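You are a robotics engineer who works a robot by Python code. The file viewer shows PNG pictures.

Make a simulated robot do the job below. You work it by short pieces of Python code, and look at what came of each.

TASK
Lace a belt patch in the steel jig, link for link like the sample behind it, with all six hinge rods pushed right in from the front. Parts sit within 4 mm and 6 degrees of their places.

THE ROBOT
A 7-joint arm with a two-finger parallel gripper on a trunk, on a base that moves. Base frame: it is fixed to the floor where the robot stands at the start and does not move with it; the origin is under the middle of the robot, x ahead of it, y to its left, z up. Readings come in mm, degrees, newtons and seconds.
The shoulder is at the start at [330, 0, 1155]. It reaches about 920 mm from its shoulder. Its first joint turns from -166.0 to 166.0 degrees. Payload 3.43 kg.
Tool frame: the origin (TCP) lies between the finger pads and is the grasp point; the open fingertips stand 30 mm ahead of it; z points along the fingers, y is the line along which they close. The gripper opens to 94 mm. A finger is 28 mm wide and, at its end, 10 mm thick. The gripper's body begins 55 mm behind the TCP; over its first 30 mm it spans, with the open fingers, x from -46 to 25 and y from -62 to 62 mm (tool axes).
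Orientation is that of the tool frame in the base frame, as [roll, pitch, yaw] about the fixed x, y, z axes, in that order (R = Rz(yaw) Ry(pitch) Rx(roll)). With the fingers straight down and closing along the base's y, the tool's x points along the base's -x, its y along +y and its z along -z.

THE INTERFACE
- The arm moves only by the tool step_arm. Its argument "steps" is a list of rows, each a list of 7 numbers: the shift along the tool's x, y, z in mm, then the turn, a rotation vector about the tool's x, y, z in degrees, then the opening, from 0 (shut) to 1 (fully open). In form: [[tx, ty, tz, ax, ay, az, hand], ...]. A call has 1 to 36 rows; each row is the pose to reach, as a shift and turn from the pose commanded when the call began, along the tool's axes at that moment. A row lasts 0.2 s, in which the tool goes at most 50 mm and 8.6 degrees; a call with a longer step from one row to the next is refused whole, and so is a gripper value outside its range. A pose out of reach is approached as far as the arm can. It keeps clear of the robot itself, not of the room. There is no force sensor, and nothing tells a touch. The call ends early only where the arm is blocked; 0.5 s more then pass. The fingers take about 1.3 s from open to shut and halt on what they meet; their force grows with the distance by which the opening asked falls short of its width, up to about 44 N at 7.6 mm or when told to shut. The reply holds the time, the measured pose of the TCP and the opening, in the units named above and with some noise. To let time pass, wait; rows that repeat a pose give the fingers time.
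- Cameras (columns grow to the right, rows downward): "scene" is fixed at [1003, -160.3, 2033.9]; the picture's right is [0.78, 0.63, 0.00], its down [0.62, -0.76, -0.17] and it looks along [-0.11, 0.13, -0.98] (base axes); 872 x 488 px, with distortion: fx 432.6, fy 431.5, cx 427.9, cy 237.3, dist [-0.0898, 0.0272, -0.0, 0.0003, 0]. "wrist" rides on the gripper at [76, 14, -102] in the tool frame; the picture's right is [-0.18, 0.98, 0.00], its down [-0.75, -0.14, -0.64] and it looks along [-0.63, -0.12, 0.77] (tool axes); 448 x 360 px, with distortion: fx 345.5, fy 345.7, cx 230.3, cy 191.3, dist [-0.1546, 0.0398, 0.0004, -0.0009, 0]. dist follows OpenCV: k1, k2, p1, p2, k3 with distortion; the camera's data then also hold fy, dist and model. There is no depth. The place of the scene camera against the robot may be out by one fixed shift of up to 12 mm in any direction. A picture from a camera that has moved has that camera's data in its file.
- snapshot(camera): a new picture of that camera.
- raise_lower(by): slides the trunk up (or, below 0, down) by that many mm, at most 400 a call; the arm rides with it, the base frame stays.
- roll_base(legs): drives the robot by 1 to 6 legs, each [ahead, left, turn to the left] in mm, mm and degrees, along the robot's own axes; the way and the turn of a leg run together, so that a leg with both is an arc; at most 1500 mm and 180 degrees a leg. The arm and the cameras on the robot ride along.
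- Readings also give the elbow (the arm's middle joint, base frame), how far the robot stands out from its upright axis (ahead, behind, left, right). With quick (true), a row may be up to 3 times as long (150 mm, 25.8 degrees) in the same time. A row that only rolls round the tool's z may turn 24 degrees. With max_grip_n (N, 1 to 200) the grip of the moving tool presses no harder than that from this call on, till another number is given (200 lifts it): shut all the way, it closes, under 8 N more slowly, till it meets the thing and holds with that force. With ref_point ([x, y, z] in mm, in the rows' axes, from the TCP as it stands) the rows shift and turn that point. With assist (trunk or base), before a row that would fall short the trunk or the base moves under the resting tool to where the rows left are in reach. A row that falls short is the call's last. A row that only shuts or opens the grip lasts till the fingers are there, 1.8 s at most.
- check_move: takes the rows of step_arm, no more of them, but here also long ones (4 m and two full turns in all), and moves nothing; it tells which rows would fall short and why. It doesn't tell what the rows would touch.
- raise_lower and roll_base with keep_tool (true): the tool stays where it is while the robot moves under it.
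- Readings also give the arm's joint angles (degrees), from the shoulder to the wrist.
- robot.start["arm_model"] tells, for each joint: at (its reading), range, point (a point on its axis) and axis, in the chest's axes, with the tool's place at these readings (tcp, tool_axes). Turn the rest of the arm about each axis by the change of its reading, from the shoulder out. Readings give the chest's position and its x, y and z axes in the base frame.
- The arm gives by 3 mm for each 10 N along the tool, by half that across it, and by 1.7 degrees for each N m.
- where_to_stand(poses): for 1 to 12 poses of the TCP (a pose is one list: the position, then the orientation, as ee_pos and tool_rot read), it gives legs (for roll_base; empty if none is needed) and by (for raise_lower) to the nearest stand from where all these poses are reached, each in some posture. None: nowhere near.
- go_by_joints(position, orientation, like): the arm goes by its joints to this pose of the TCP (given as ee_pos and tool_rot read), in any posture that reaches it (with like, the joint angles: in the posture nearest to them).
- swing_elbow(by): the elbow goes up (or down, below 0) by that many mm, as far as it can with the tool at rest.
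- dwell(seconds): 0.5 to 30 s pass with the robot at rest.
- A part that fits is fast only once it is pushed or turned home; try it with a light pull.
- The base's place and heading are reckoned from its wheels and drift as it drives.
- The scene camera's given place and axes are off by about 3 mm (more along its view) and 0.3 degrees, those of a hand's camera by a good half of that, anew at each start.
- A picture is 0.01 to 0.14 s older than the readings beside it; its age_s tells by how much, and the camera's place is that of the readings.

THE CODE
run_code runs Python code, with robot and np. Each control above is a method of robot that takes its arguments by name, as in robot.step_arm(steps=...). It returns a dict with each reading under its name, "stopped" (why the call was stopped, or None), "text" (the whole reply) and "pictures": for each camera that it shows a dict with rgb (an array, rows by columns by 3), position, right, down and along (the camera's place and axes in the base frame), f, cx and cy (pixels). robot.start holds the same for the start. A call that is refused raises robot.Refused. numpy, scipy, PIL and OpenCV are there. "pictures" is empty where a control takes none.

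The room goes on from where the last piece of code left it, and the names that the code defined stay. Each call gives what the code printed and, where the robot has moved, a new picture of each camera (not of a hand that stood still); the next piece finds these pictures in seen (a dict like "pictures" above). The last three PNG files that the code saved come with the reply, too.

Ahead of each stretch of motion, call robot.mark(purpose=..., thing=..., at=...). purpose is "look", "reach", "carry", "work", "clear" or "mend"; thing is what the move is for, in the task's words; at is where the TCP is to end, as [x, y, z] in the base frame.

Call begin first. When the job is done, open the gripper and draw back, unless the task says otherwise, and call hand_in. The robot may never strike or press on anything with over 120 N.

Request:
begin()

```text
The code runs in /workdir/runs/start0.
time: 0.0
ee_pos: [460.6, -251.6, 1057.5]
tool_rot: [180.0, 0.0, -179.9]
grip_width: 94.1
joint angles: [-0.8, 96.3, 73.3, 131.0, -105.8, -98.2, -132.3]
elbow: [697.0, -33.2, 1206.4]
trunk travel left (down, up): [-350.0, 260.0]
robot x, y, heading: [1.7, -0.0, 0.2]
stands out: [774.0, 450.0, 290.0, 344.0]
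chest position: [331.4, 0.2, 1153.8]
chest axes: [[1.0, 0.0, -0.0002], [0.0, 1.0, 0.0], [0.0002, 0.0, 1.0]]
at 0 s; pictures: scene, wrist
```

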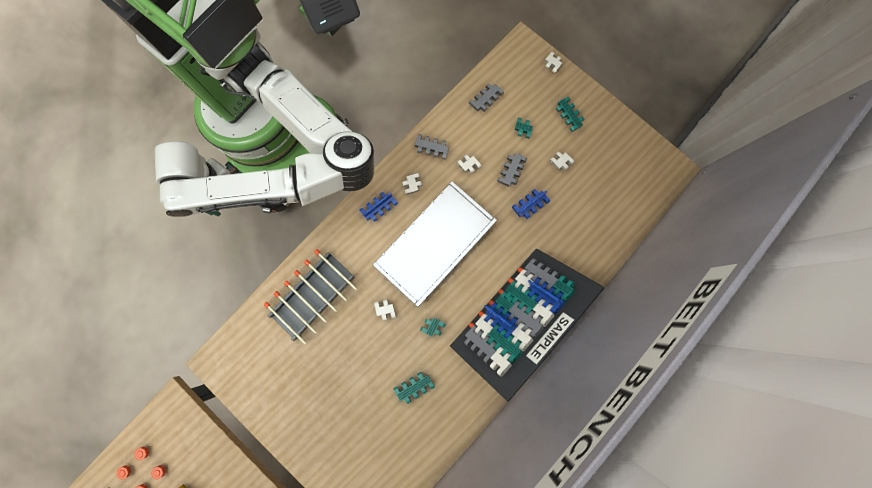

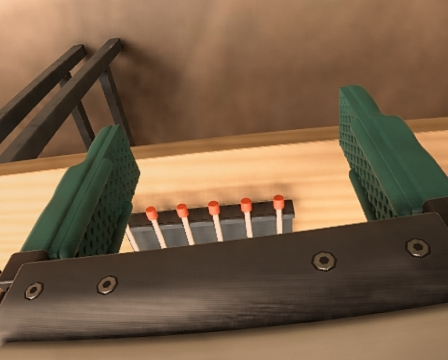

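```python
import numpy as np, cv2, json
from PIL import Image
s=robot.start
print(s.keys())
for k,v in s.items():
    if k!='pictures': print(k,v)
for c,p in s['pictures'].items():
    print(c,{k:(v if k!='rgb' else v.shape) for k,v in p.items()})
im=s['pictures']['scene']['rgb']
Image.fromarray(im).save('scene0.png')
Image.fromarray(im[20:420,240:680]).resize((1760,1600),Image.LANCZOS).save('z.png')
print([m for m in dir(robot) if not m.startswith('_')])
```

```text
dict_keys(['stopped', 'text', 'time', 'ee_pos', 'tool_rot', 'grip_width', 'joint angles', 'elbow', 'trunk travel left (down, up)', 'robot x, y, heading', 'stands out', 'chest position', 'chest axes', 'pictures', 'arm_model'])
stopped None
text time: 0.0
ee_pos: [460.6, -251.6, 1057.5]
tool_rot: [180.0, 0.0, -179.9]
grip_width: 94.1
joint angles: [-0.8, 96.3, 73.3, 131.0, -105.8, -98.2, -132.3]
elbow: [697.0, -33.2, 1206.4]
trunk travel left (down, up): [-350.0, 260.0]
robot x, y, heading: [1.7, -0.0, 0.2]
stands out: [774.0, 450.0, 290.0, 344.0]
chest position: [331.4, 0.2, 1153.8]
chest axes: [[1.0, 0.0, -0.0002], [0.0, 1.0, 0.0], [0.0002, 0.0, 1.0]]
time 0.0
ee_pos [460.6, -251.6, 1057.5]
tool_rot [180.0, 0.0, -179.9]
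grip_width 94.1
joint angles [-0.8, 96.3, 73.3, 131.0, -105.8, -98.2, -132.3]
elbow [697.0, -33.2, 1206.4]
trunk travel left (down, up) [-350.0, 260.0]
robot x, y, heading [1.7, -0.0, 0.2]
stands out [774.0, 450.0, 290.0, 344.0]
chest position [331.4, 0.2, 1153.8]
chest axes [[1.0, 0.0, -0.0002], [0.0, 1.0, 0.0], [0.0002, 0.0, 1.0]]
arm_model {'at': [-0.85, 96.34, 73.32, 131.0, -105.82, -98.19, -132.28], 'range': [[-164.0, 164.0], [-66.0, 124.0], [-147.0, 147.0], [2.0, 147.0], [-164.0, 164.0], [-115.0, 115.0], [-172.0, 172.0]], 'point': [[-0.2, 0.0, 100.3], [-0.2, 0.0, 0.3], [110.4, 1.7, 12.6], [367.8, -30.5, 52.0], [325.5, -130.8, 77.2], [128.8, -251.4, 109.1], [128.8, -251.4, 39.1]], 'axis': [[0.0002, 0.0, -1.0], [0.0148, -0.9999, 0.0], [0.9938, 0.0147, 0.1106], [0.1101, -0.2854, -0.9521], [-0.6652, -0.7329, 0.1428], [-0.7405, 0.672, -0.0007], [0.0004, -0.0007, -1.0]], 'slides': [False, False, False, False, False, False, False], 'tcp': [128.9, -251.5, -95.9], 'tool_axes': [[-1.0, -0.0011, -0.0004], [-0.0011, 1.0, -0.0007], [0.0004, -0.0007, -1.0]]}
scene {'position': array([1003. , -160.3, 2033.9]), 'right': array([0.776 , 0.6307, 0.    ]), 'down': array([ 0.6213, -0.7644, -0.1723]), 'along': array([-0.1087,  0.1337, -0.985 ]), 'f': 432.6, 'cx': 427.9, 'cy': 237.3, 'fy': 431.5, 'dist': array([-0.0898,  0.0272, -0.    ,  0.0003,  0.    ]), 'model': 'radial', 'age_s': 0.024, 'rgb': (488, 872, 3)}
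wrist {'position': array([ 383.9, -237. , 1160.3]), 'right': array([ 0.1818,  0.9833, -0.0018]), 'down': array([ 0.7545, -0.1384,  0.6415]), 'along': array([ 0.6306, -0.1179, -0.7671]), 'f': 345.5, 'cx': 230.3, 'cy': 191.3, 'fy': 345.7, 'dist': array([-0.1546,  0.0398,  0.0004, -0.0009,  0.    ]), 'model': 'radial', 'age_s': 0.05, 'rgb': (360, 448, 3)}
['Refused', 'start']
at 0 s; pictures: scene0.png, z.png
```

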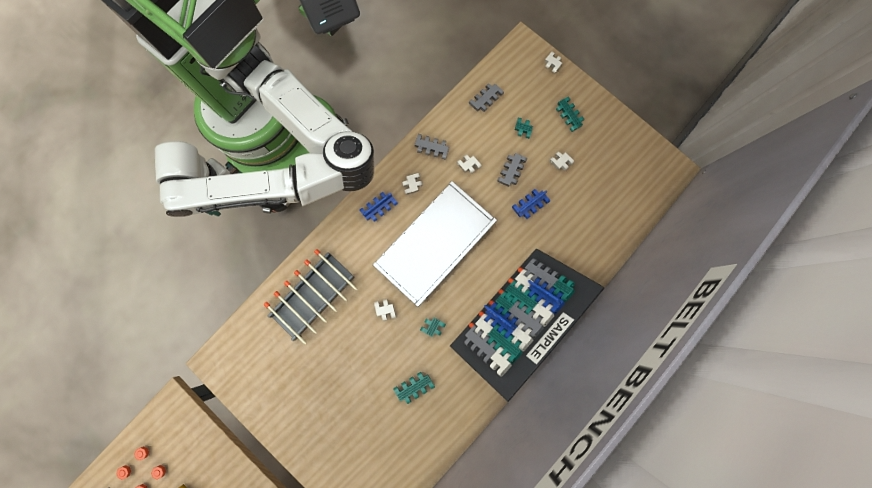

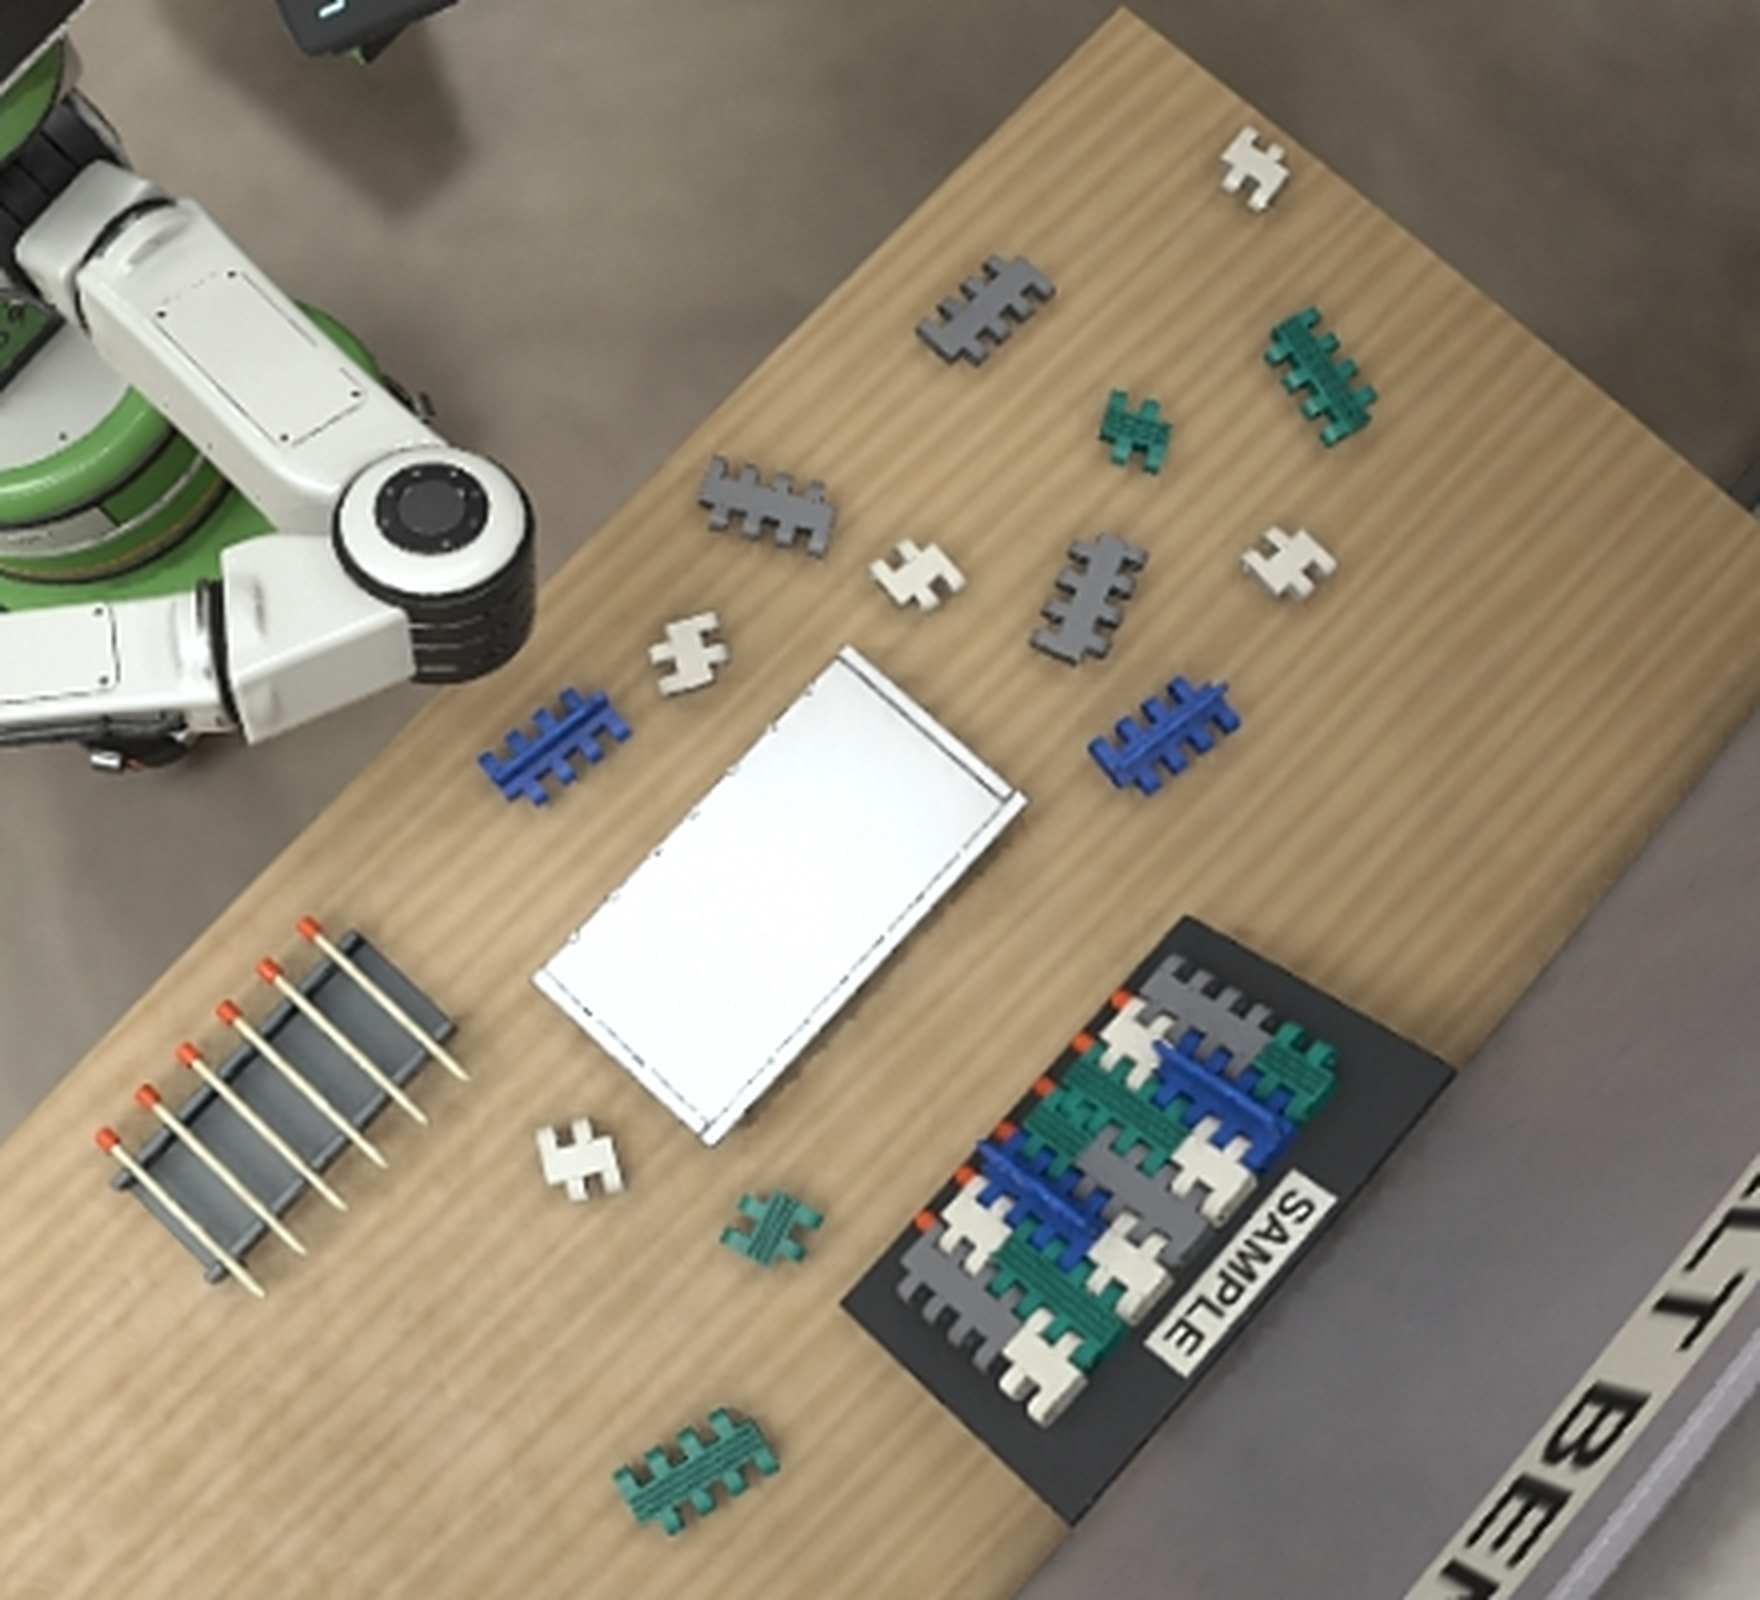

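```python
from scipy.spatial.transform import Rotation as Rot
def K(p): return np.array([[p['f'],0,p['cx']],[0,p['fy'],p['cy']],[0,0,1]])
def Rc(p):
    M=np.array([p['right'],p['down'],p['along']]).T
    u,_,vt=np.linalg.svd(M); return u@vt
def ray(p,uv):
    uv=np.array(uv,float).reshape(-1,1,2)
    n=cv2.undistortPointsIter(uv,K(p),np.array(p['dist']),None,None,(cv2.TERM_CRITERIA_COUNT|cv2.TERM_CRITERIA_EPS,50,1e-9)).reshape(-1,2)
    d=np.c_[n,np.ones(len(n))]@Rc(p).T
    return d/np.linalg.norm(d,axis=1)[:,None]
def onz(p,uv,z):
    d=ray(p,uv); o=np.array(p['position'])
    return o+d*((z-o[2])/d[:,2])[:,None]
def proj(p,X):
    X=np.array(X,float).reshape(-1,3)
    c=(X-np.array(p['position']))@Rc(p)
    x=c[:,0]/c[:,2];y=c[:,1]/c[:,2];r2=x*x+y*y
    k1,k2,p1,p2,k3=p['dist']
    f=1+k1*r2+k2*r2**2+k3*r2**3
    xd=x*f+2*p1*x*y+p2*(r2+2*x*x); yd=y*f+p1*(r2+2*y*y)+2*p2*x*y
    return np.c_[p['f']*xd+p['cx'],p['fy']*yd+p['cy']]
def tri(obs):
    A=np.zeros((3,3));b=np.zeros(3)
    for p,uv in obs:
        d=ray(p,uv)[0];M=np.eye(3)-np.outer(d,d);A+=M;b+=M@np.array(p['position'])
    X=np.linalg.solve(A,b)
    return X,[np.round(proj(p,X)[0]-uv,1) for p,uv in obs]
def avg(cam,n=6):
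    ps=[robot.snapshot(camera=cam)['pictures'][cam] for i in range(n)]
    p=dict(ps[-1]); p['rgb']=np.mean([q['rgb'].astype(float) for q in ps],0).round().astype(np.uint8)
    for k in ['position','right','down','along']: p[k]=np.mean([q[k] for q in ps],0)
    return p
def ortho(p,z,x0,x1,y0,y1,s=2,grid=0,img=None):
    # picture: up = +x, left = +y
    xs=x1-(np.arange(int((x1-x0)*s))+.5)/s; ys=y1-(np.arange(int((y1-y0)*s))+.5)/s
    Y,X=np.meshgrid(ys,xs)
    uv=proj(p,np.c_[X.ravel(),Y.ravel(),np.full(X.size,z)]).reshape(X.shape+(2,)).astype(np.float32)
    o=cv2.remap(p['rgb'] if img is None else img,uv[...,0],uv[...,1],cv2.INTER_CUBIC)
    if grid:
        o=o.copy()
        for x in np.arange(np.ceil(x0/grid)*grid,x1,grid):
            r=int((x1-x)*s); cv2.line(o,(0,r),(12,r),(255,0,0),1); cv2.putText(o,str(int(x)),(14,r+4),0,0.4,(255,0,0),1)
            for y in np.arange(np.ceil(y0/grid)*grid,y1,grid):
                cv2.circle(o,(int((y1-y)*s),r),1,(255,0,0),-1)
        for y in np.arange(np.ceil(y0/grid)*grid,y1,grid):
            c=int((y1-y)*s); cv2.line(o,(c,0),(c,12),(255,0,0),1); cv2.putText(o,str(int(y)),(c-12,24),0,0.4,(255,0,0),1)
    return o
def save(a,n): Image.fromarray(a).save(n)
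S0=avg('scene',12); W0=avg('wrist',4)
def orange(p):
    a=p['rgb'].astype(int); m=((a[...,0]>170)&(a[...,0]-a[...,1]>85)&(a[...,0]-a[...,2]>110)).astype(np.uint8)
    n,l,st,c=cv2.connectedComponentsWithStats(m)
    return [(c[i].round(1),st[i,4]) for i in range(1,n) if st[i,4]>5]
os_=orange(S0); ow=orange(W0)
print(os_); print(ow)
save(cv2.resize(W0['rgb'],None,fx=3,fy=3,interpolation=cv2.INTER_CUBIC),'w.png')
save(cv2.resize(S0['rgb'][230:410,440:620],None,fx=8,fy=8,interpolation=cv2.INTER_CUBIC),'s.png')
save(cv2.resize(S0['rgb'][170:320,360:510],None,fx=8,fy=8,interpolation=cv2.INTER_CUBIC),'j.png')
```

```text
[(array([316.3, 251.7]), np.int32(10)), (array([306.4, 262.2]), np.int32(14)), (array([519.7, 269. ]), np.int32(7)), (array([296.2, 272.5]), np.int32(11)), (array([509.9, 279.9]), np.int32(8)), (array([286.4, 283. ]), np.int32(14)), (array([275.8, 293.7]), np.int32(12)), (array([266. , 304.4]), np.int32(14)), (array([480.5, 313. ]), np.int32(6)), (array([470.9, 324.9]), np.int32(8)), (array([140.1, 453.4]), np.int32(88)), (array([122.1, 472.6]), np.int32(91)), (array([157.1, 472.3]), np.int32(88)), (array([139.9, 486.8]), np.int32(9))]
[(array([278.5, 199.8]), np.int32(104)), (array([245.4, 203.2]), np.int32(118)), (array([213.9, 205.8]), np.int32(98)), (array([182.3, 208.7]), np.int32(104)), (array([151.6, 211.2]), np.int32(102))]
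at 0 s; pictures: w.png, s.png, j.png
```

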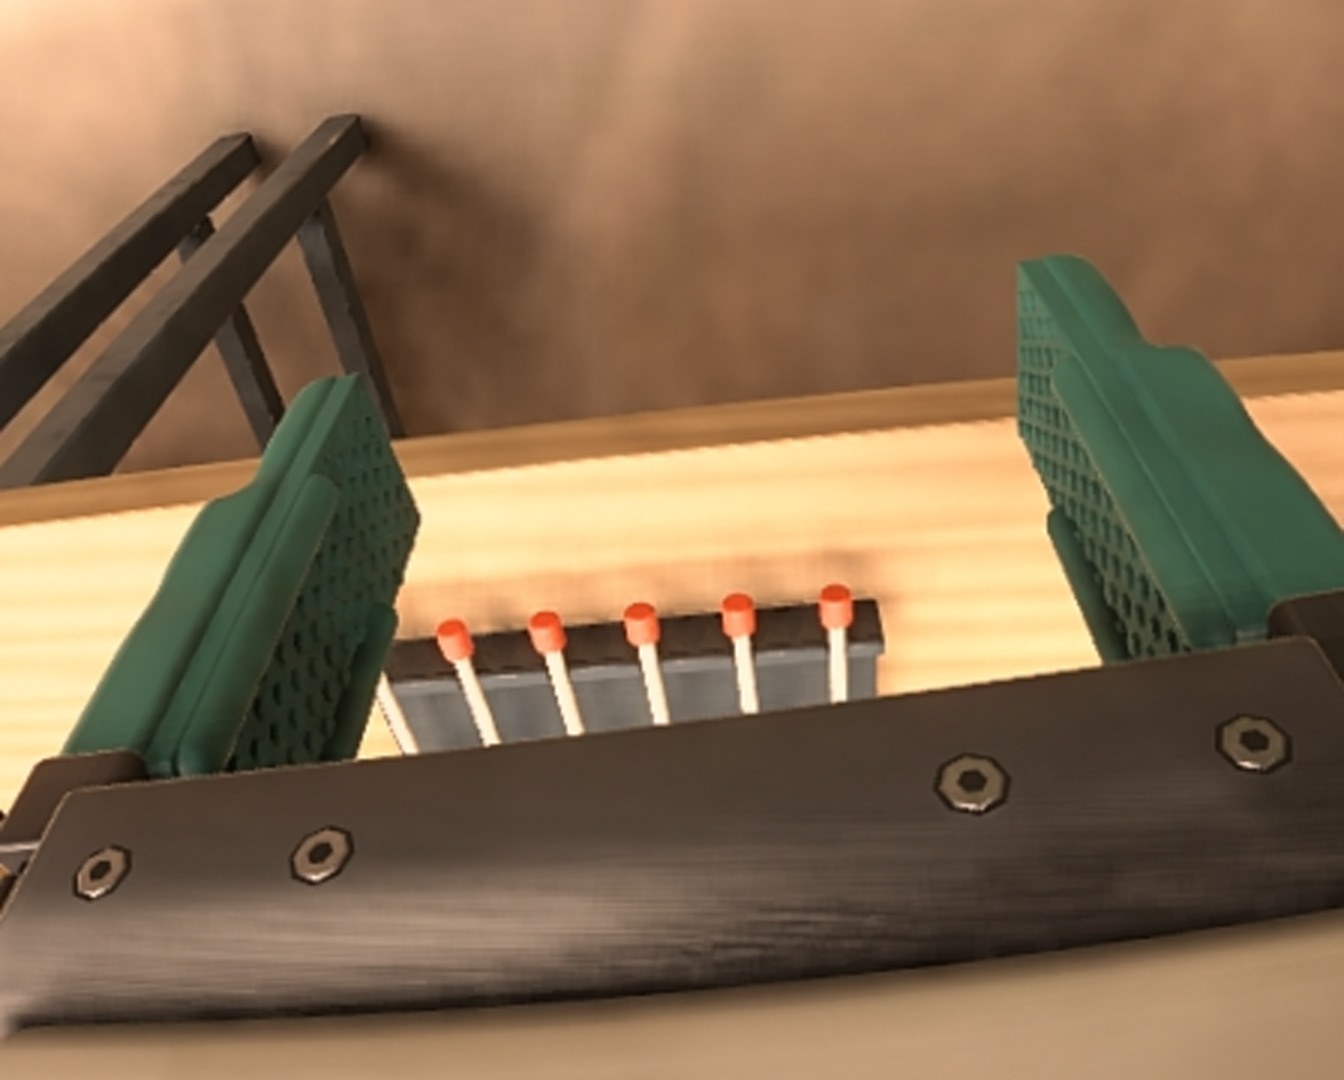

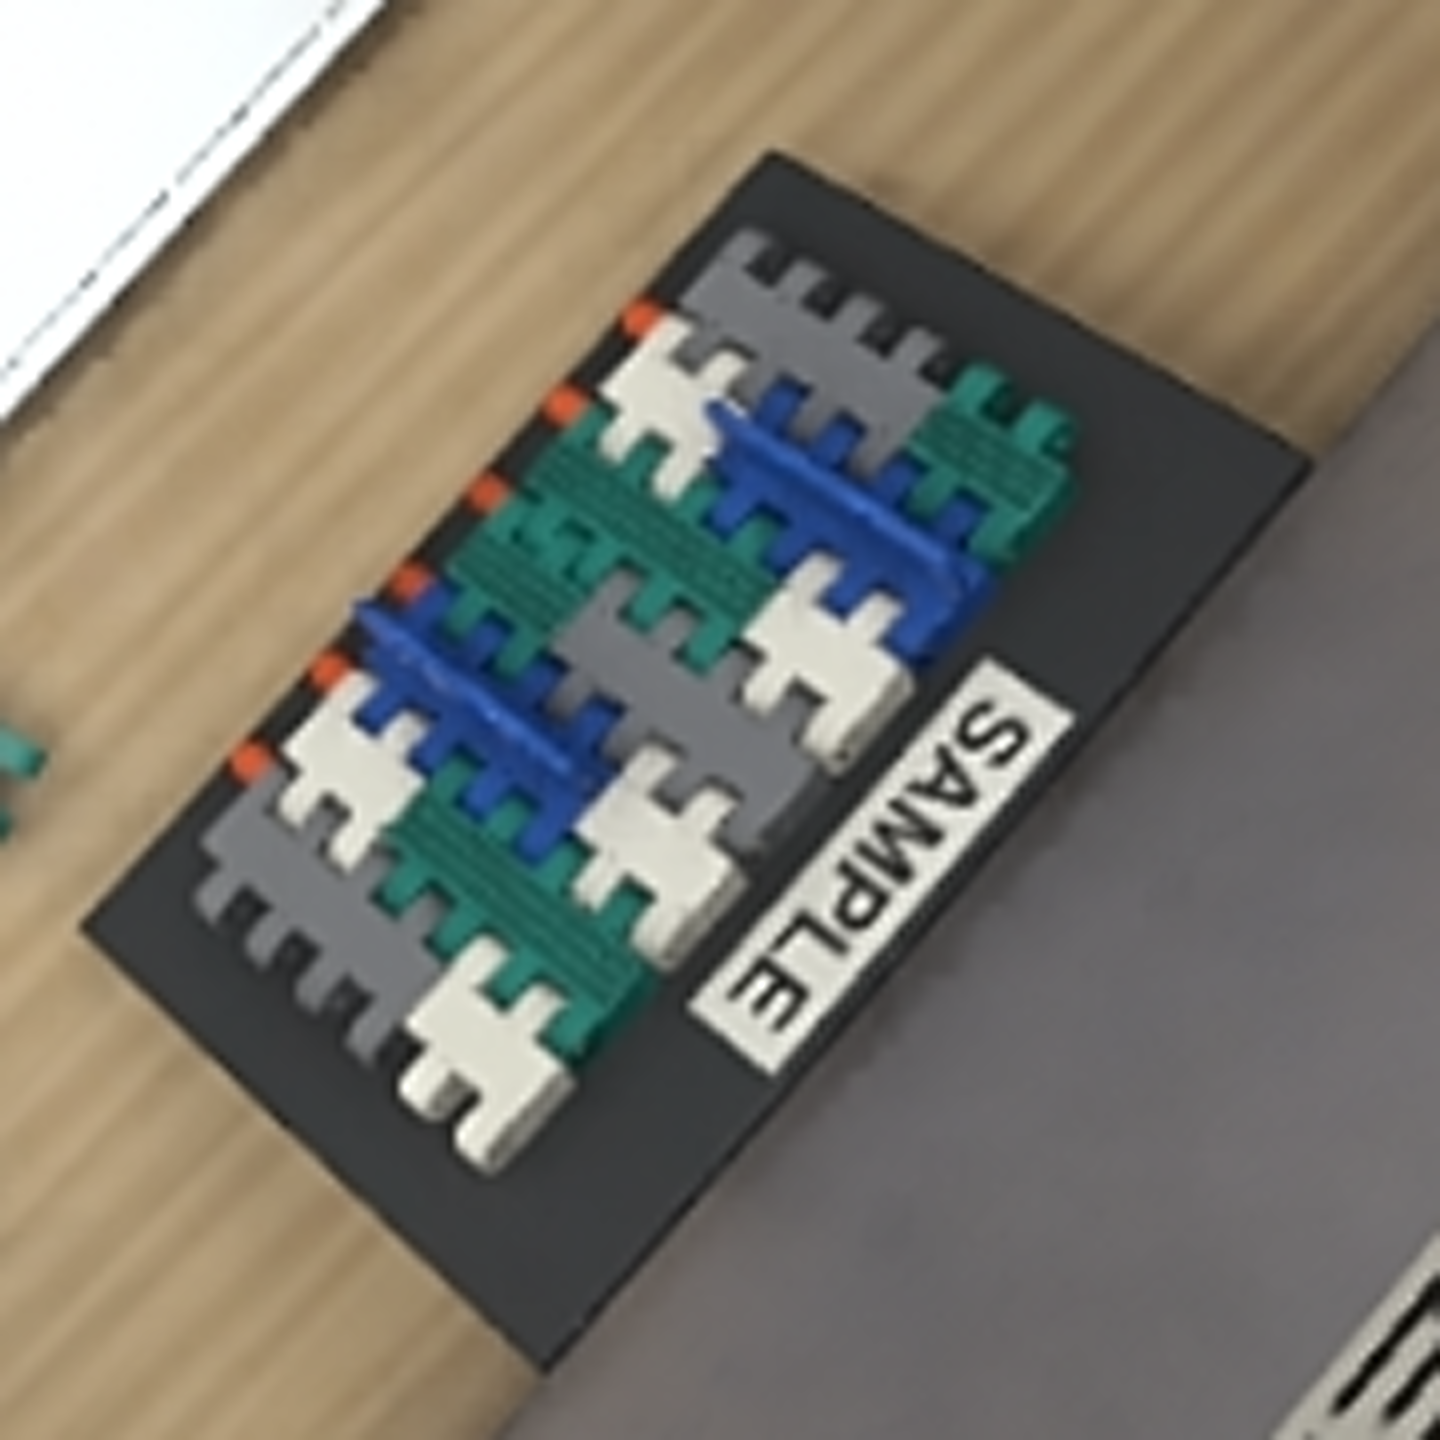

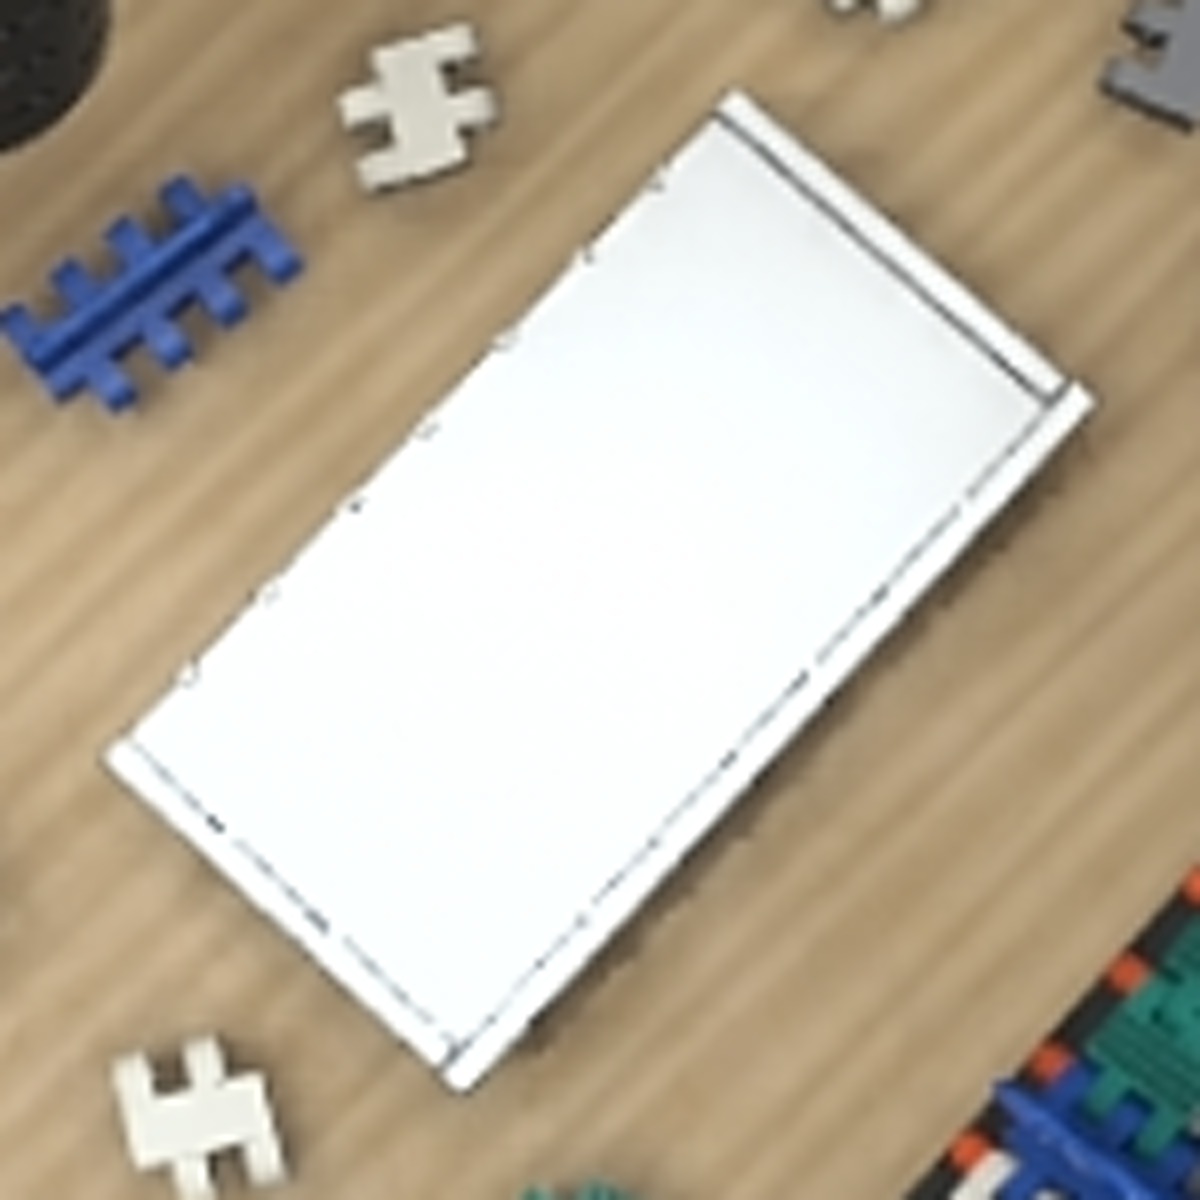

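```python
sp=[(316.3,251.7),(306.4,262.2),(296.2,272.5),(286.4,283),(275.8,293.7)]
wp=[(278.2,201.8),(245.6,204.8),(213.6,207.8),(182,210.5),(151.2,212.7)]
for a,b in zip(sp,wp): print(tri([(S0,a),(W0,b)]))
```

```text
(array([ 659.39560643, -228.76997258,  856.58582803]), [array([-0.5,  0.7]), array([ 1.9, -0.4])])
(array([ 657.22196942, -267.76260402,  856.56509573]), [array([-0.5,  0.5]), array([ 1.6, -0.3])])
(array([ 654.37368536, -306.43129424,  857.4670727 ]), [array([-0.4,  0.3]), array([ 1.1, -0.2])])
(array([ 652.34810129, -345.16505437,  856.99541776]), [array([-0.3,  0.3]), array([ 0.9, -0.1])])
(array([ 649.36410276, -384.6407253 ,  856.84851965]), [array([ 0., -0.]), array([-0.,  0.])])
at 0 s; pictures: none, as the robot has not moved
```

```python
o=ortho(S0,840,540,1220,-520,660,s=1.5,grid=50); save(o,'o.png')
```

```text
at 0 s; pictures: o.png
```

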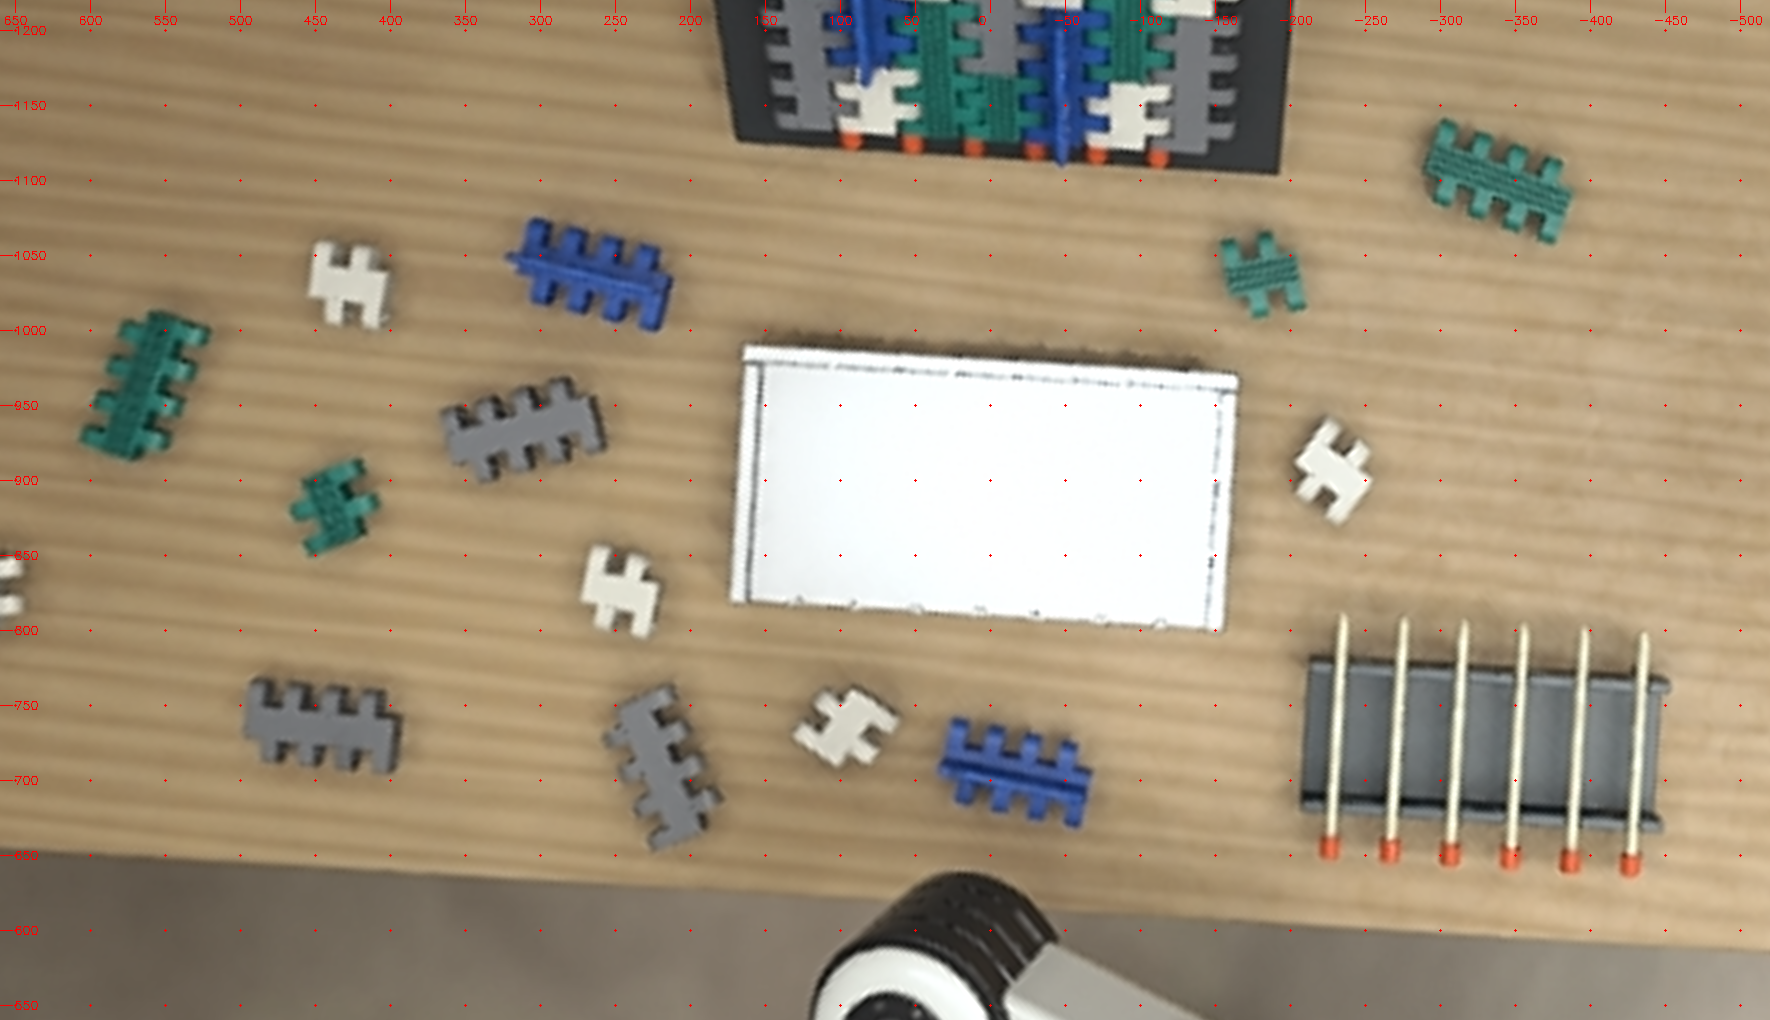

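```python
rs=[robot.snapshot(camera='wrist') for i in range(10)]
print(rs[0]['text'])
for r in rs: print(r['time'],r.get('ee_pos'),r.get('tool_rot'),r.get('grip_width'),r['pictures']['wrist']['position'],r['pictures']['wrist']['along'])
AM=robot.start['arm_model']
def fk(q,full=False):
    R=np.eye(3);t=np.zeros(3);pts=[]
    for i in range(7):
        a=np.array(AM['axis'][i]);a=a/np.linalg.norm(a);p=np.array(AM['point'][i])
        pts.append(R@p+t)
        Ri=Rot.from_rotvec(a*np.radians(q[i]-AM['at'][i])).as_matrix()
        t=R@(p-Ri@p)+t;R=R@Ri
    P=R@np.array(AM['tcp'])+t;Rt=R@np.array(AM['tool_axes']).T
    return (P,Rt,pts) if full else (P,Rt)
print(fk([0]*7,True))
import time; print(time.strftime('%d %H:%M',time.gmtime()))
print(robot.where_to_stand(poses=[[830,650,860,180,0,180],[963,562,860,180,0,180],[1030,428,860,180,0,180],[1100,-340,860,180,0,180],[900,0,860,180,0,180]])['text'])
```

```text
taken
Traceback (most recent call last):
  File "code5", line 4, in <module>
    for r in rs: print(r['time'],r.get('ee_pos'),r.get('tool_rot'),r.get('grip_width'),r['pictures']['wrist']['position'],r['pictures']['wrist']['along'])
                       ~^^^^^^^^
KeyError: 'time'
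at 0 s; pictures: none, as the robot has not moved
```

```python
for r in rs[:5]: print(r.keys(),r['pictures']['wrist']['position'],r['pictures']['wrist']['along'])
AM=robot.start['arm_model']
def fk(q,full=False):
    R=np.eye(3);t=np.zeros(3);pts=[]
    for i in range(7):
        a=np.array(AM['axis'][i]);a=a/np.linalg.norm(a);p=np.array(AM['point'][i])
        pts.append(R@p+t)
        Ri=Rot.from_rotvec(a*np.radians(q[i]-AM['at'][i])).as_matrix()
        t=R@(p-Ri@p)+t;R=R@Ri
    P=R@np.array(AM['tcp'])+t;Rt=R@np.array(AM['tool_axes']).T
    return (P,Rt,pts) if full else (P,Rt)
np.set_printoptions(suppress=True,precision=2,linewidth=160)
print(fk([0]*7,True))
print(robot.where_to_stand(poses=[[830,650,860,180,0,180],[963,562,860,180,0,180],[1030,428,860,180,0,180],[1100,-340,860,180,0,180],[900,0,860,180,0,180]])['text'])
print(robot.where_to_stand(poses=[[830,650,860,180,0,180],[963,562,860,180,0,180],[1030,428,860,180,0,180],[900,-120,860,180,0,180]])['text'])
print(robot.where_to_stand(poses=[[1100,-340,860,180,0,180],[900,120,860,180,0,180]])['text'])
```

```text
dict_keys(['stopped', 'text', 'taken', 'pictures']) [ 383.9 -237.  1160.3] [ 0.6306 -0.1179 -0.7671]
dict_keys(['stopped', 'text', 'taken', 'pictures']) [ 383.9 -237.  1160.3] [ 0.6306 -0.1179 -0.7671]
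dict_keys(['stopped', 'text', 'taken', 'pictures']) [ 383.9 -237.  1160.3] [ 0.6306 -0.1179 -0.7671]
dict_keys(['stopped', 'text', 'taken', 'pictures']) [ 383.9 -237.  1160.3] [ 0.6306 -0.1179 -0.7671]
dict_keys(['stopped', 'text', 'taken', 'pictures']) [ 383.9 -237.  1160.3] [ 0.6306 -0.1179 -0.7671]
(array([  -0.04,  -64.64, -904.7 ]), array([[-1., -0.,  0.],
       [-0.,  1., -0.],
       [-0., -0., -1.]]), [array([ -0.2,   0. , 100.3]), array([-0.2,  0. ,  0.3]), array([  -0.19,    0.06, -110.99]), array([  37.43,    0.02, -370.67]), array([  -0.08,    0.04, -475.92]), array([  -0.07,  -64.57, -699.7 ]), array([  -0.09,  -64.63, -769.7 ])])
legs: [[375.0, 75.0, 0.0]]
by: 0.0
legs: [[225.0, 225.0, 0.0]]
by: 0.0
legs: [[300.0, -75.0, 0.0]]
by: 0.0
at 0 s; pictures: scene, wrist
```

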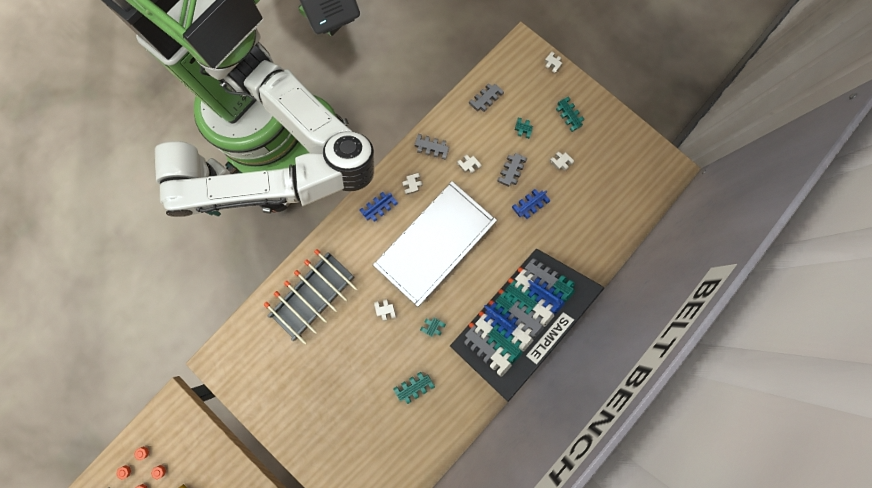

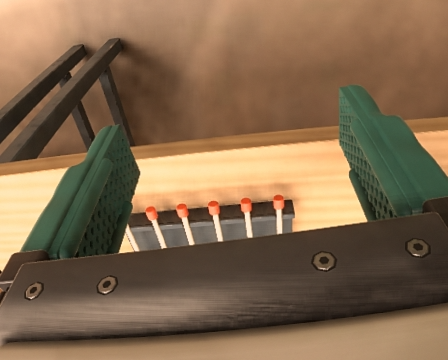

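```python
from scipy.spatial.transform import Slerp
def Rd(psi,tilt=0):
    # fingers down, closing along base y turned by psi; tilt>0 leans the fingertips forward (+u)
    return (Rot.from_euler('z',psi,degrees=True)*Rot.from_euler('y',-tilt,degrees=True)*Rot.from_euler('xyz',[180,0,180],degrees=True)).as_matrix()
def Rm(rpy): return Rot.from_euler('xyz',rpy,degrees=True).as_matrix()
def rpy(R): return Rot.from_matrix(R).as_euler('xyz',degrees=True)
CMD={'P':np.array(robot.start['ee_pos']),'R':Rm(robot.start['tool_rot']),'g':1.0}
def row(P,R,g):
    return list(CMD['R'].T@(np.array(P,float)-CMD['P']))+list(np.degrees(Rot.from_matrix(CMD['R'].T@R).as_rotvec()))+[float(g)]
def chk(ws):
    r=robot.check_move(steps=[[float(v) for v in row(P,Rd(a) if np.isscalar(a) else a,1)] for P,a in ws]); print(r['text']); return r
r=chk([((720,0,960),-3.3),((710,218,900),20),((710,218,860),20),((870,120,900),-3.3),((870,120,860),-3.3),((950,120,860),-3.3),((950,-120,860),-3.3)])
print(r.keys())
r=chk([((720,0,960),-3.3),((907,-228,860),-35),((1037,-181,860),15)])
r=chk([((720,0,960),-3.3),((736,445,860),-4),((930,310,860),15),((882,437,860),-60)])
```

```text
every row is in reach
dict_keys(['stopped', 'text', 'every row is in reach', 'pictures'])
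would fall short: row 3 (row 3: joint 4 at its end (1 is at the shoulder); short by 37.0 mm and 13.0 degrees; no clear posture reaches the last pose from here; it does with the base 100.0 mm ahead and 0.0 to the left; it does with the tool turned by [8.0, -29.0, 0.0] degrees about the base axes; with assist the robot looks for a place from which the rows are in reach)
would fall short: row 4 (row 4: joint 4 at its end (1 is at the shoulder); short by 15.0 mm and 8.0 degrees; another posture of the arm reaches the last pose; with assist the robot looks for a place from which the rows are in reach)
at 0 s; pictures: scene, wrist
```

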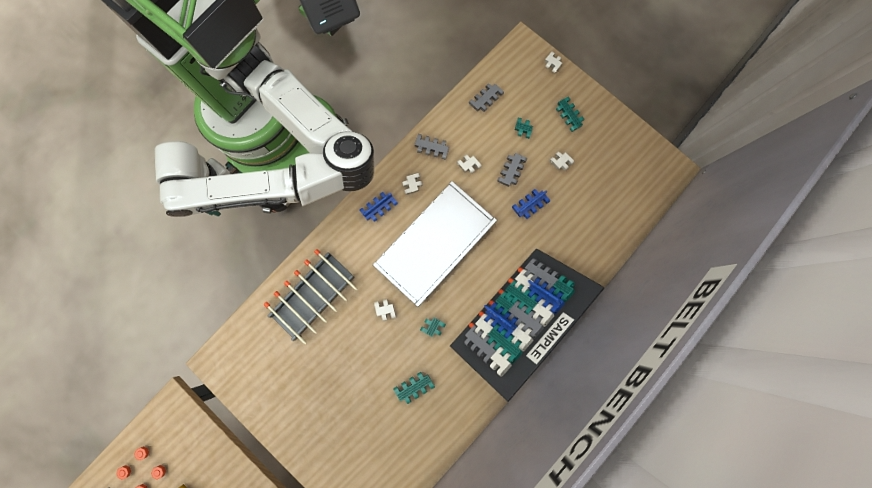

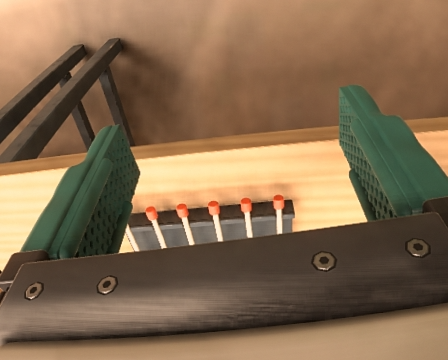

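```python
LOG=[]; PICS=[]
def toR(a): return Rd(a) if np.isscalar(a) else np.array(a)
def plan(ws,v=42,w=7.5,blend=25,acc=22,hold=0,vend=None):
    # ws: list of (P, psi or R or None, g or None); corners are rounded, speed eased
    Ps=[CMD['P'].copy()];Rs=[CMD['R'].copy()];gs=[CMD['g']]
    for x in ws:
        Ps.append(np.array(x[0],float)); Rs.append(Rs[-1] if len(x)<2 or x[1] is None else toR(x[1])); gs.append(gs[-1] if len(x)<3 or x[2] is None else x[2])
    L=[0]
    for i in range(1,len(Ps)):
        d=np.linalg.norm(Ps[i]-Ps[i-1]); a=np.degrees(Rot.from_matrix(Rs[i-1].T@Rs[i]).magnitude())
        L.append(L[-1]+max(d,a*v/w,1e-3))
    L=np.array(L); Ps=np.array(Ps); sl=Slerp(L,Rot.from_matrix(np.array(Rs)))
    def pos(s): return np.array([np.interp(s,L,Ps[:,k]) for k in range(3)])
    def posb(s):
        for i in range(1,len(L)-1):
            b=min(blend,(L[i]-L[i-1])/2,(L[i+1]-L[i])/2)
            if b>0 and abs(s-L[i])<b:
                t=(s-L[i]+b)/(2*b); return (1-t)**2*pos(L[i]-b)+2*t*(1-t)*Ps[i]+t*t*pos(L[i]+b)
        return pos(s)
    a2=acc if vend is None else vend
    n=1
    while True:
        st=np.array([min(v,acc*(i+0.6),a2*(n-1-i+0.6)) for i in range(n)])
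        if st.sum()>=L[-1]: break
        n+=1
    ss=np.minimum(np.cumsum(st)*L[-1]/st.sum(),L[-1]); ss[-1]=L[-1]
    out=[]
    for s in ss:
        i=min(np.searchsorted(L,s-1e-9),len(L)-1)
        out.append((posb(s),sl([s]).as_matrix()[0],gs[max(i,1)]))
    out+= [out[-1]]*hold
    return out
def run(poses,**kw):
    global last
    for k in range(0,len(poses),36):
        ch=poses[k:k+36]
        r=robot.step_arm(steps=[[float(v) for v in row(*p)] for p in ch],**kw)
        last=r
        CMD['P'],CMD['R'],CMD['g']=np.array(ch[-1][0],float),ch[-1][1],ch[-1][2]
        LOG.append((CMD['P'].copy(),CMD['R'].copy(),r['ee_pos'],r['tool_rot'],r['joint angles'],r['grip_width']))
        if r['stopped']:
            print('STOPPED',r['text']); CMD['P']=np.array(r['ee_pos']);CMD['R']=Rm(r['tool_rot']); return r
    e=np.array(r['ee_pos'])-CMD['P']; er=np.degrees(Rot.from_matrix(Rm(r['tool_rot'])@CMD['R'].T).as_rotvec())
    print('t',r['time'],'ee',r['ee_pos'],'err',e.round(1),er.round(2),'grip',r['grip_width'],'q',r['joint angles'],'elb',r['elbow'],'chest',r['chest position'])
    return r
def go(ws,kw={},**k): return run(plan(ws,**k),**kw)
def up(p,n,f=3): save(cv2.resize(p['rgb'],None,fx=f,fy=f,interpolation=cv2.INTER_CUBIC),n)
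def shot(n=4):
    p=avg('wrist',n); p['ee']=np.array(last['ee_pos']); p['R']=Rm(last['tool_rot']); p['g']=last['grip_width']; p['cmd']=(CMD['P'].copy(),CMD['R'].copy()); p['base']=last['robot x, y, heading']; PICS.append(p); return p
robot.mark(purpose='reach',thing='long grey link',at=[715,-20,945])
r=go([((715,-20,945),-3.3,1.0)])
print(r['text'])
W1=shot(); up(W1,'w.png')
```

```text
t 3.5 ee [713.7, -21.7, 946.3] err [-1.3 -1.7  1.3] [-0.21 -0.19 -0.2 ] grip 94.1 q [-54.0, 82.1, 84.2, 115.4, -85.2, -98.4, -57.2] elb [576.9, 275.7, 1106.2] chest [329.6, 0.1, 1153.2]
time: 3.5
ee_pos: [713.7, -21.7, 946.3]
tool_rot: [-179.8, 0.2, 176.5]
grip_width: 94.1
joint angles: [-54.0, 82.1, 84.2, 115.4, -85.2, -98.4, -57.2]
elbow: [576.9, 275.7, 1106.2]
joints allow a turn about the tool's z of: [40.0, -110.0]
trunk travel left (down, up): [-350.0, 260.0]
robot x, y, heading: [1.7, -0.0, 0.2]
stands out: [818.0, 450.0, 351.0, 290.0]
chest position: [329.6, 0.1, 1153.2]
chest axes: [[1.0, 0.0, -0.0002], [0.0, 1.0, 0.0], [0.0002, 0.0, 1.0]]
at 3 s; pictures: scene, wrist, w.png
```

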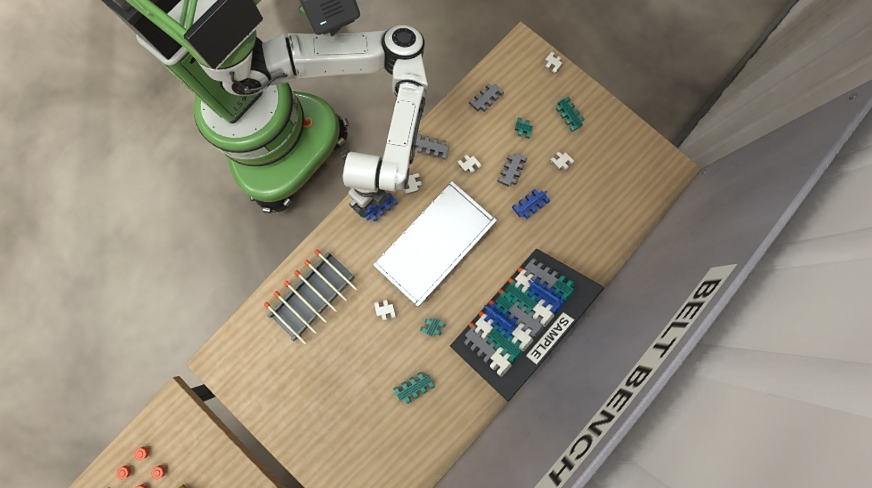

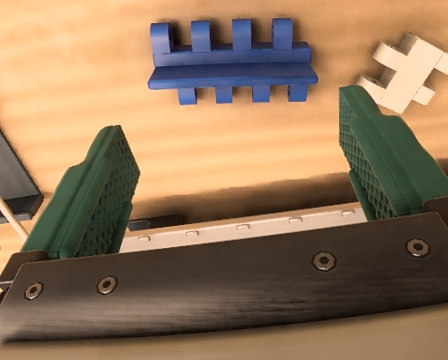

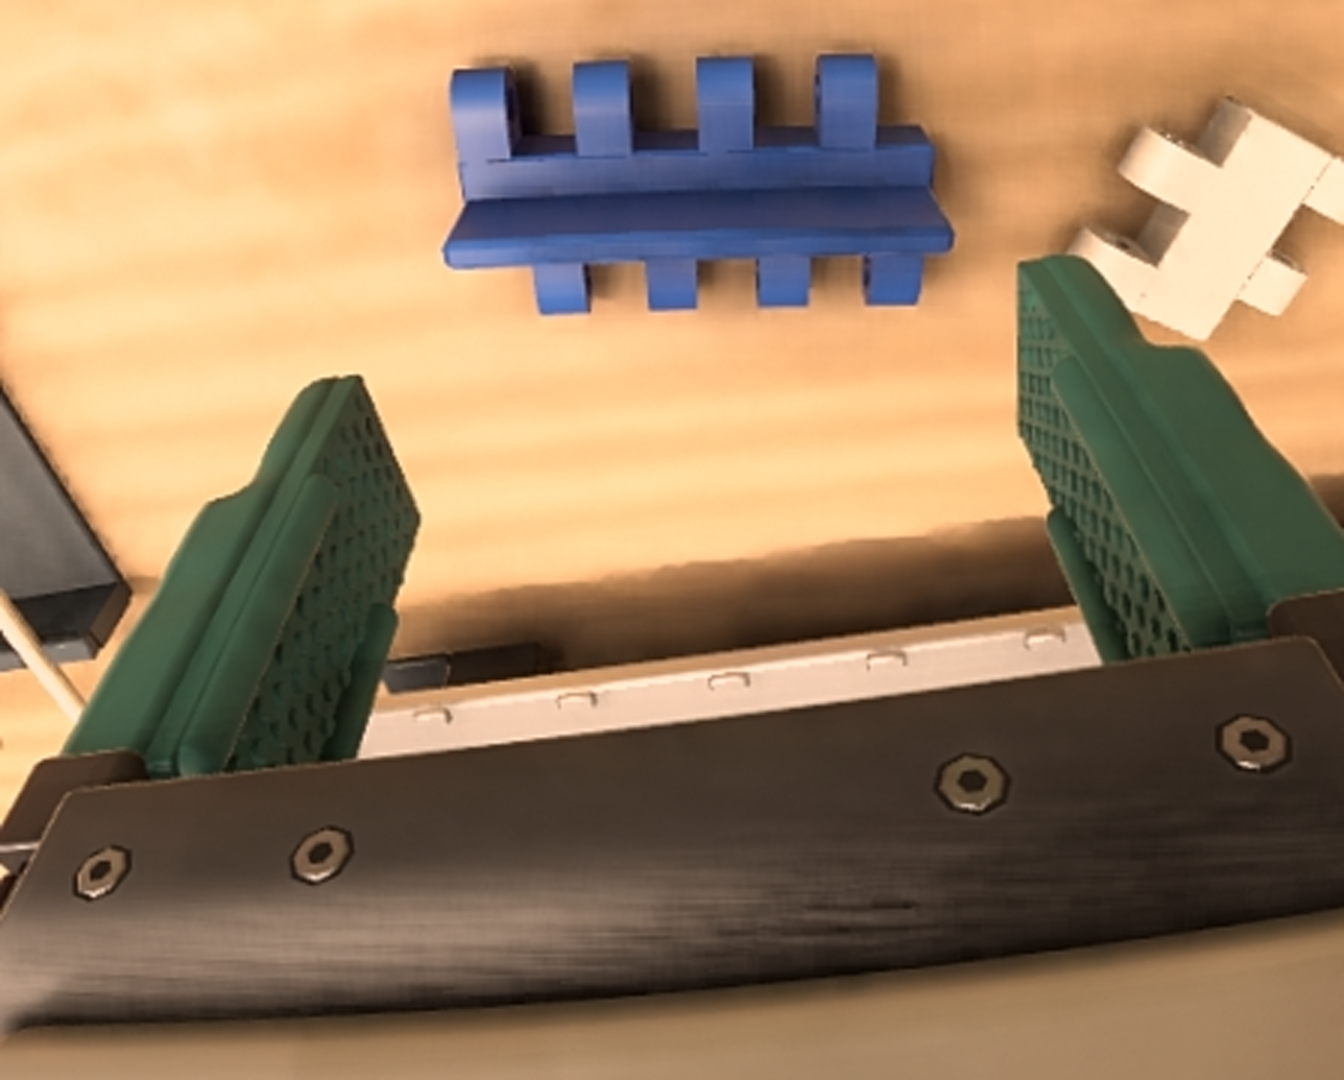

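```python
print(W1['position'],W1['ee'])
# pegs
wp=np.array([(433,713),(577,698),(729,679),(887,658),(1045,635)])/3-1/3
spx=(np.array([(188,678),(270,595),(350,507),(428,432),(507,342),(588,255),(658,182)])+.5)/8-.5+[360,170]
for off in (0,1,2):
    print(off,[tri([(W1,wp[i]),(S0,spx[i+off])]) for i in (0,2,4)])
# blue corners
print(onz(W1,np.array([(450,72),(876,57),(540,313),(918,304),(465,160),(932,146)])/3-1/3,842))
save(cv2.resize(W1['rgb'][5:120,135:335],None,fx=8,fy=8,interpolation=cv2.INTER_CUBIC),'a.png')
save(cv2.resize(W1['rgb'][170:270,110:380],None,fx=6,fy=6,interpolation=cv2.INTER_CUBIC),'b.png')
save(cv2.resize(W1['rgb'][20:130,340:448],None,fx=8,fy=8,interpolation=cv2.INTER_CUBIC),'c.png')
```

```text
[ 638.    -2.6 1049.1] [713.7 -21.7 946.3]
0 [(array([ 810.69, -114.9 ,  872.79]), [array([-1.2, -0.2]), array([ 0.3, -0.1])]), (array([815.17, -36.87, 874.6 ]), [array([1.5, 0.1]), array([-0.3,  0.2])]), (array([820.38,  40.54, 873.39]), [array([ 3.3, -0.3]), array([-0.5,  0.7])])]
1 [(array([806.78, -91.4 , 885.72]), [array([23.2,  4.6]), array([-5.9,  2. ])]), (array([815.37, -18.46, 881.1 ]), [array([27.3,  2.5]), array([-5.8,  4.1])]), (array([823.63,  61.19, 874.31]), [array([32.1, -1.4]), array([-5. ,  6.6])])]
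2 [(array([801.35, -67.3 , 901.63]), [array([51.3, 11.9]), array([-12.2,   3.9])]), (array([812.23,   1.8 , 893.45]), [array([58.1,  7.6]), array([-12.,   8.])]), (array([826.39,  78.31, 876.93]), [array([56.5, -0.5]), array([-9. , 11.4])])]
[[673.99 -59.86 842.  ]
 [691.11  19.69 842.  ]
 [727.12 -59.45 842.  ]
 [744.53  21.   842.  ]
 [691.08 -63.19 842.  ]
 [710.64  28.04 842.  ]]
at 3 s; pictures: a.png, b.png, c.png
```

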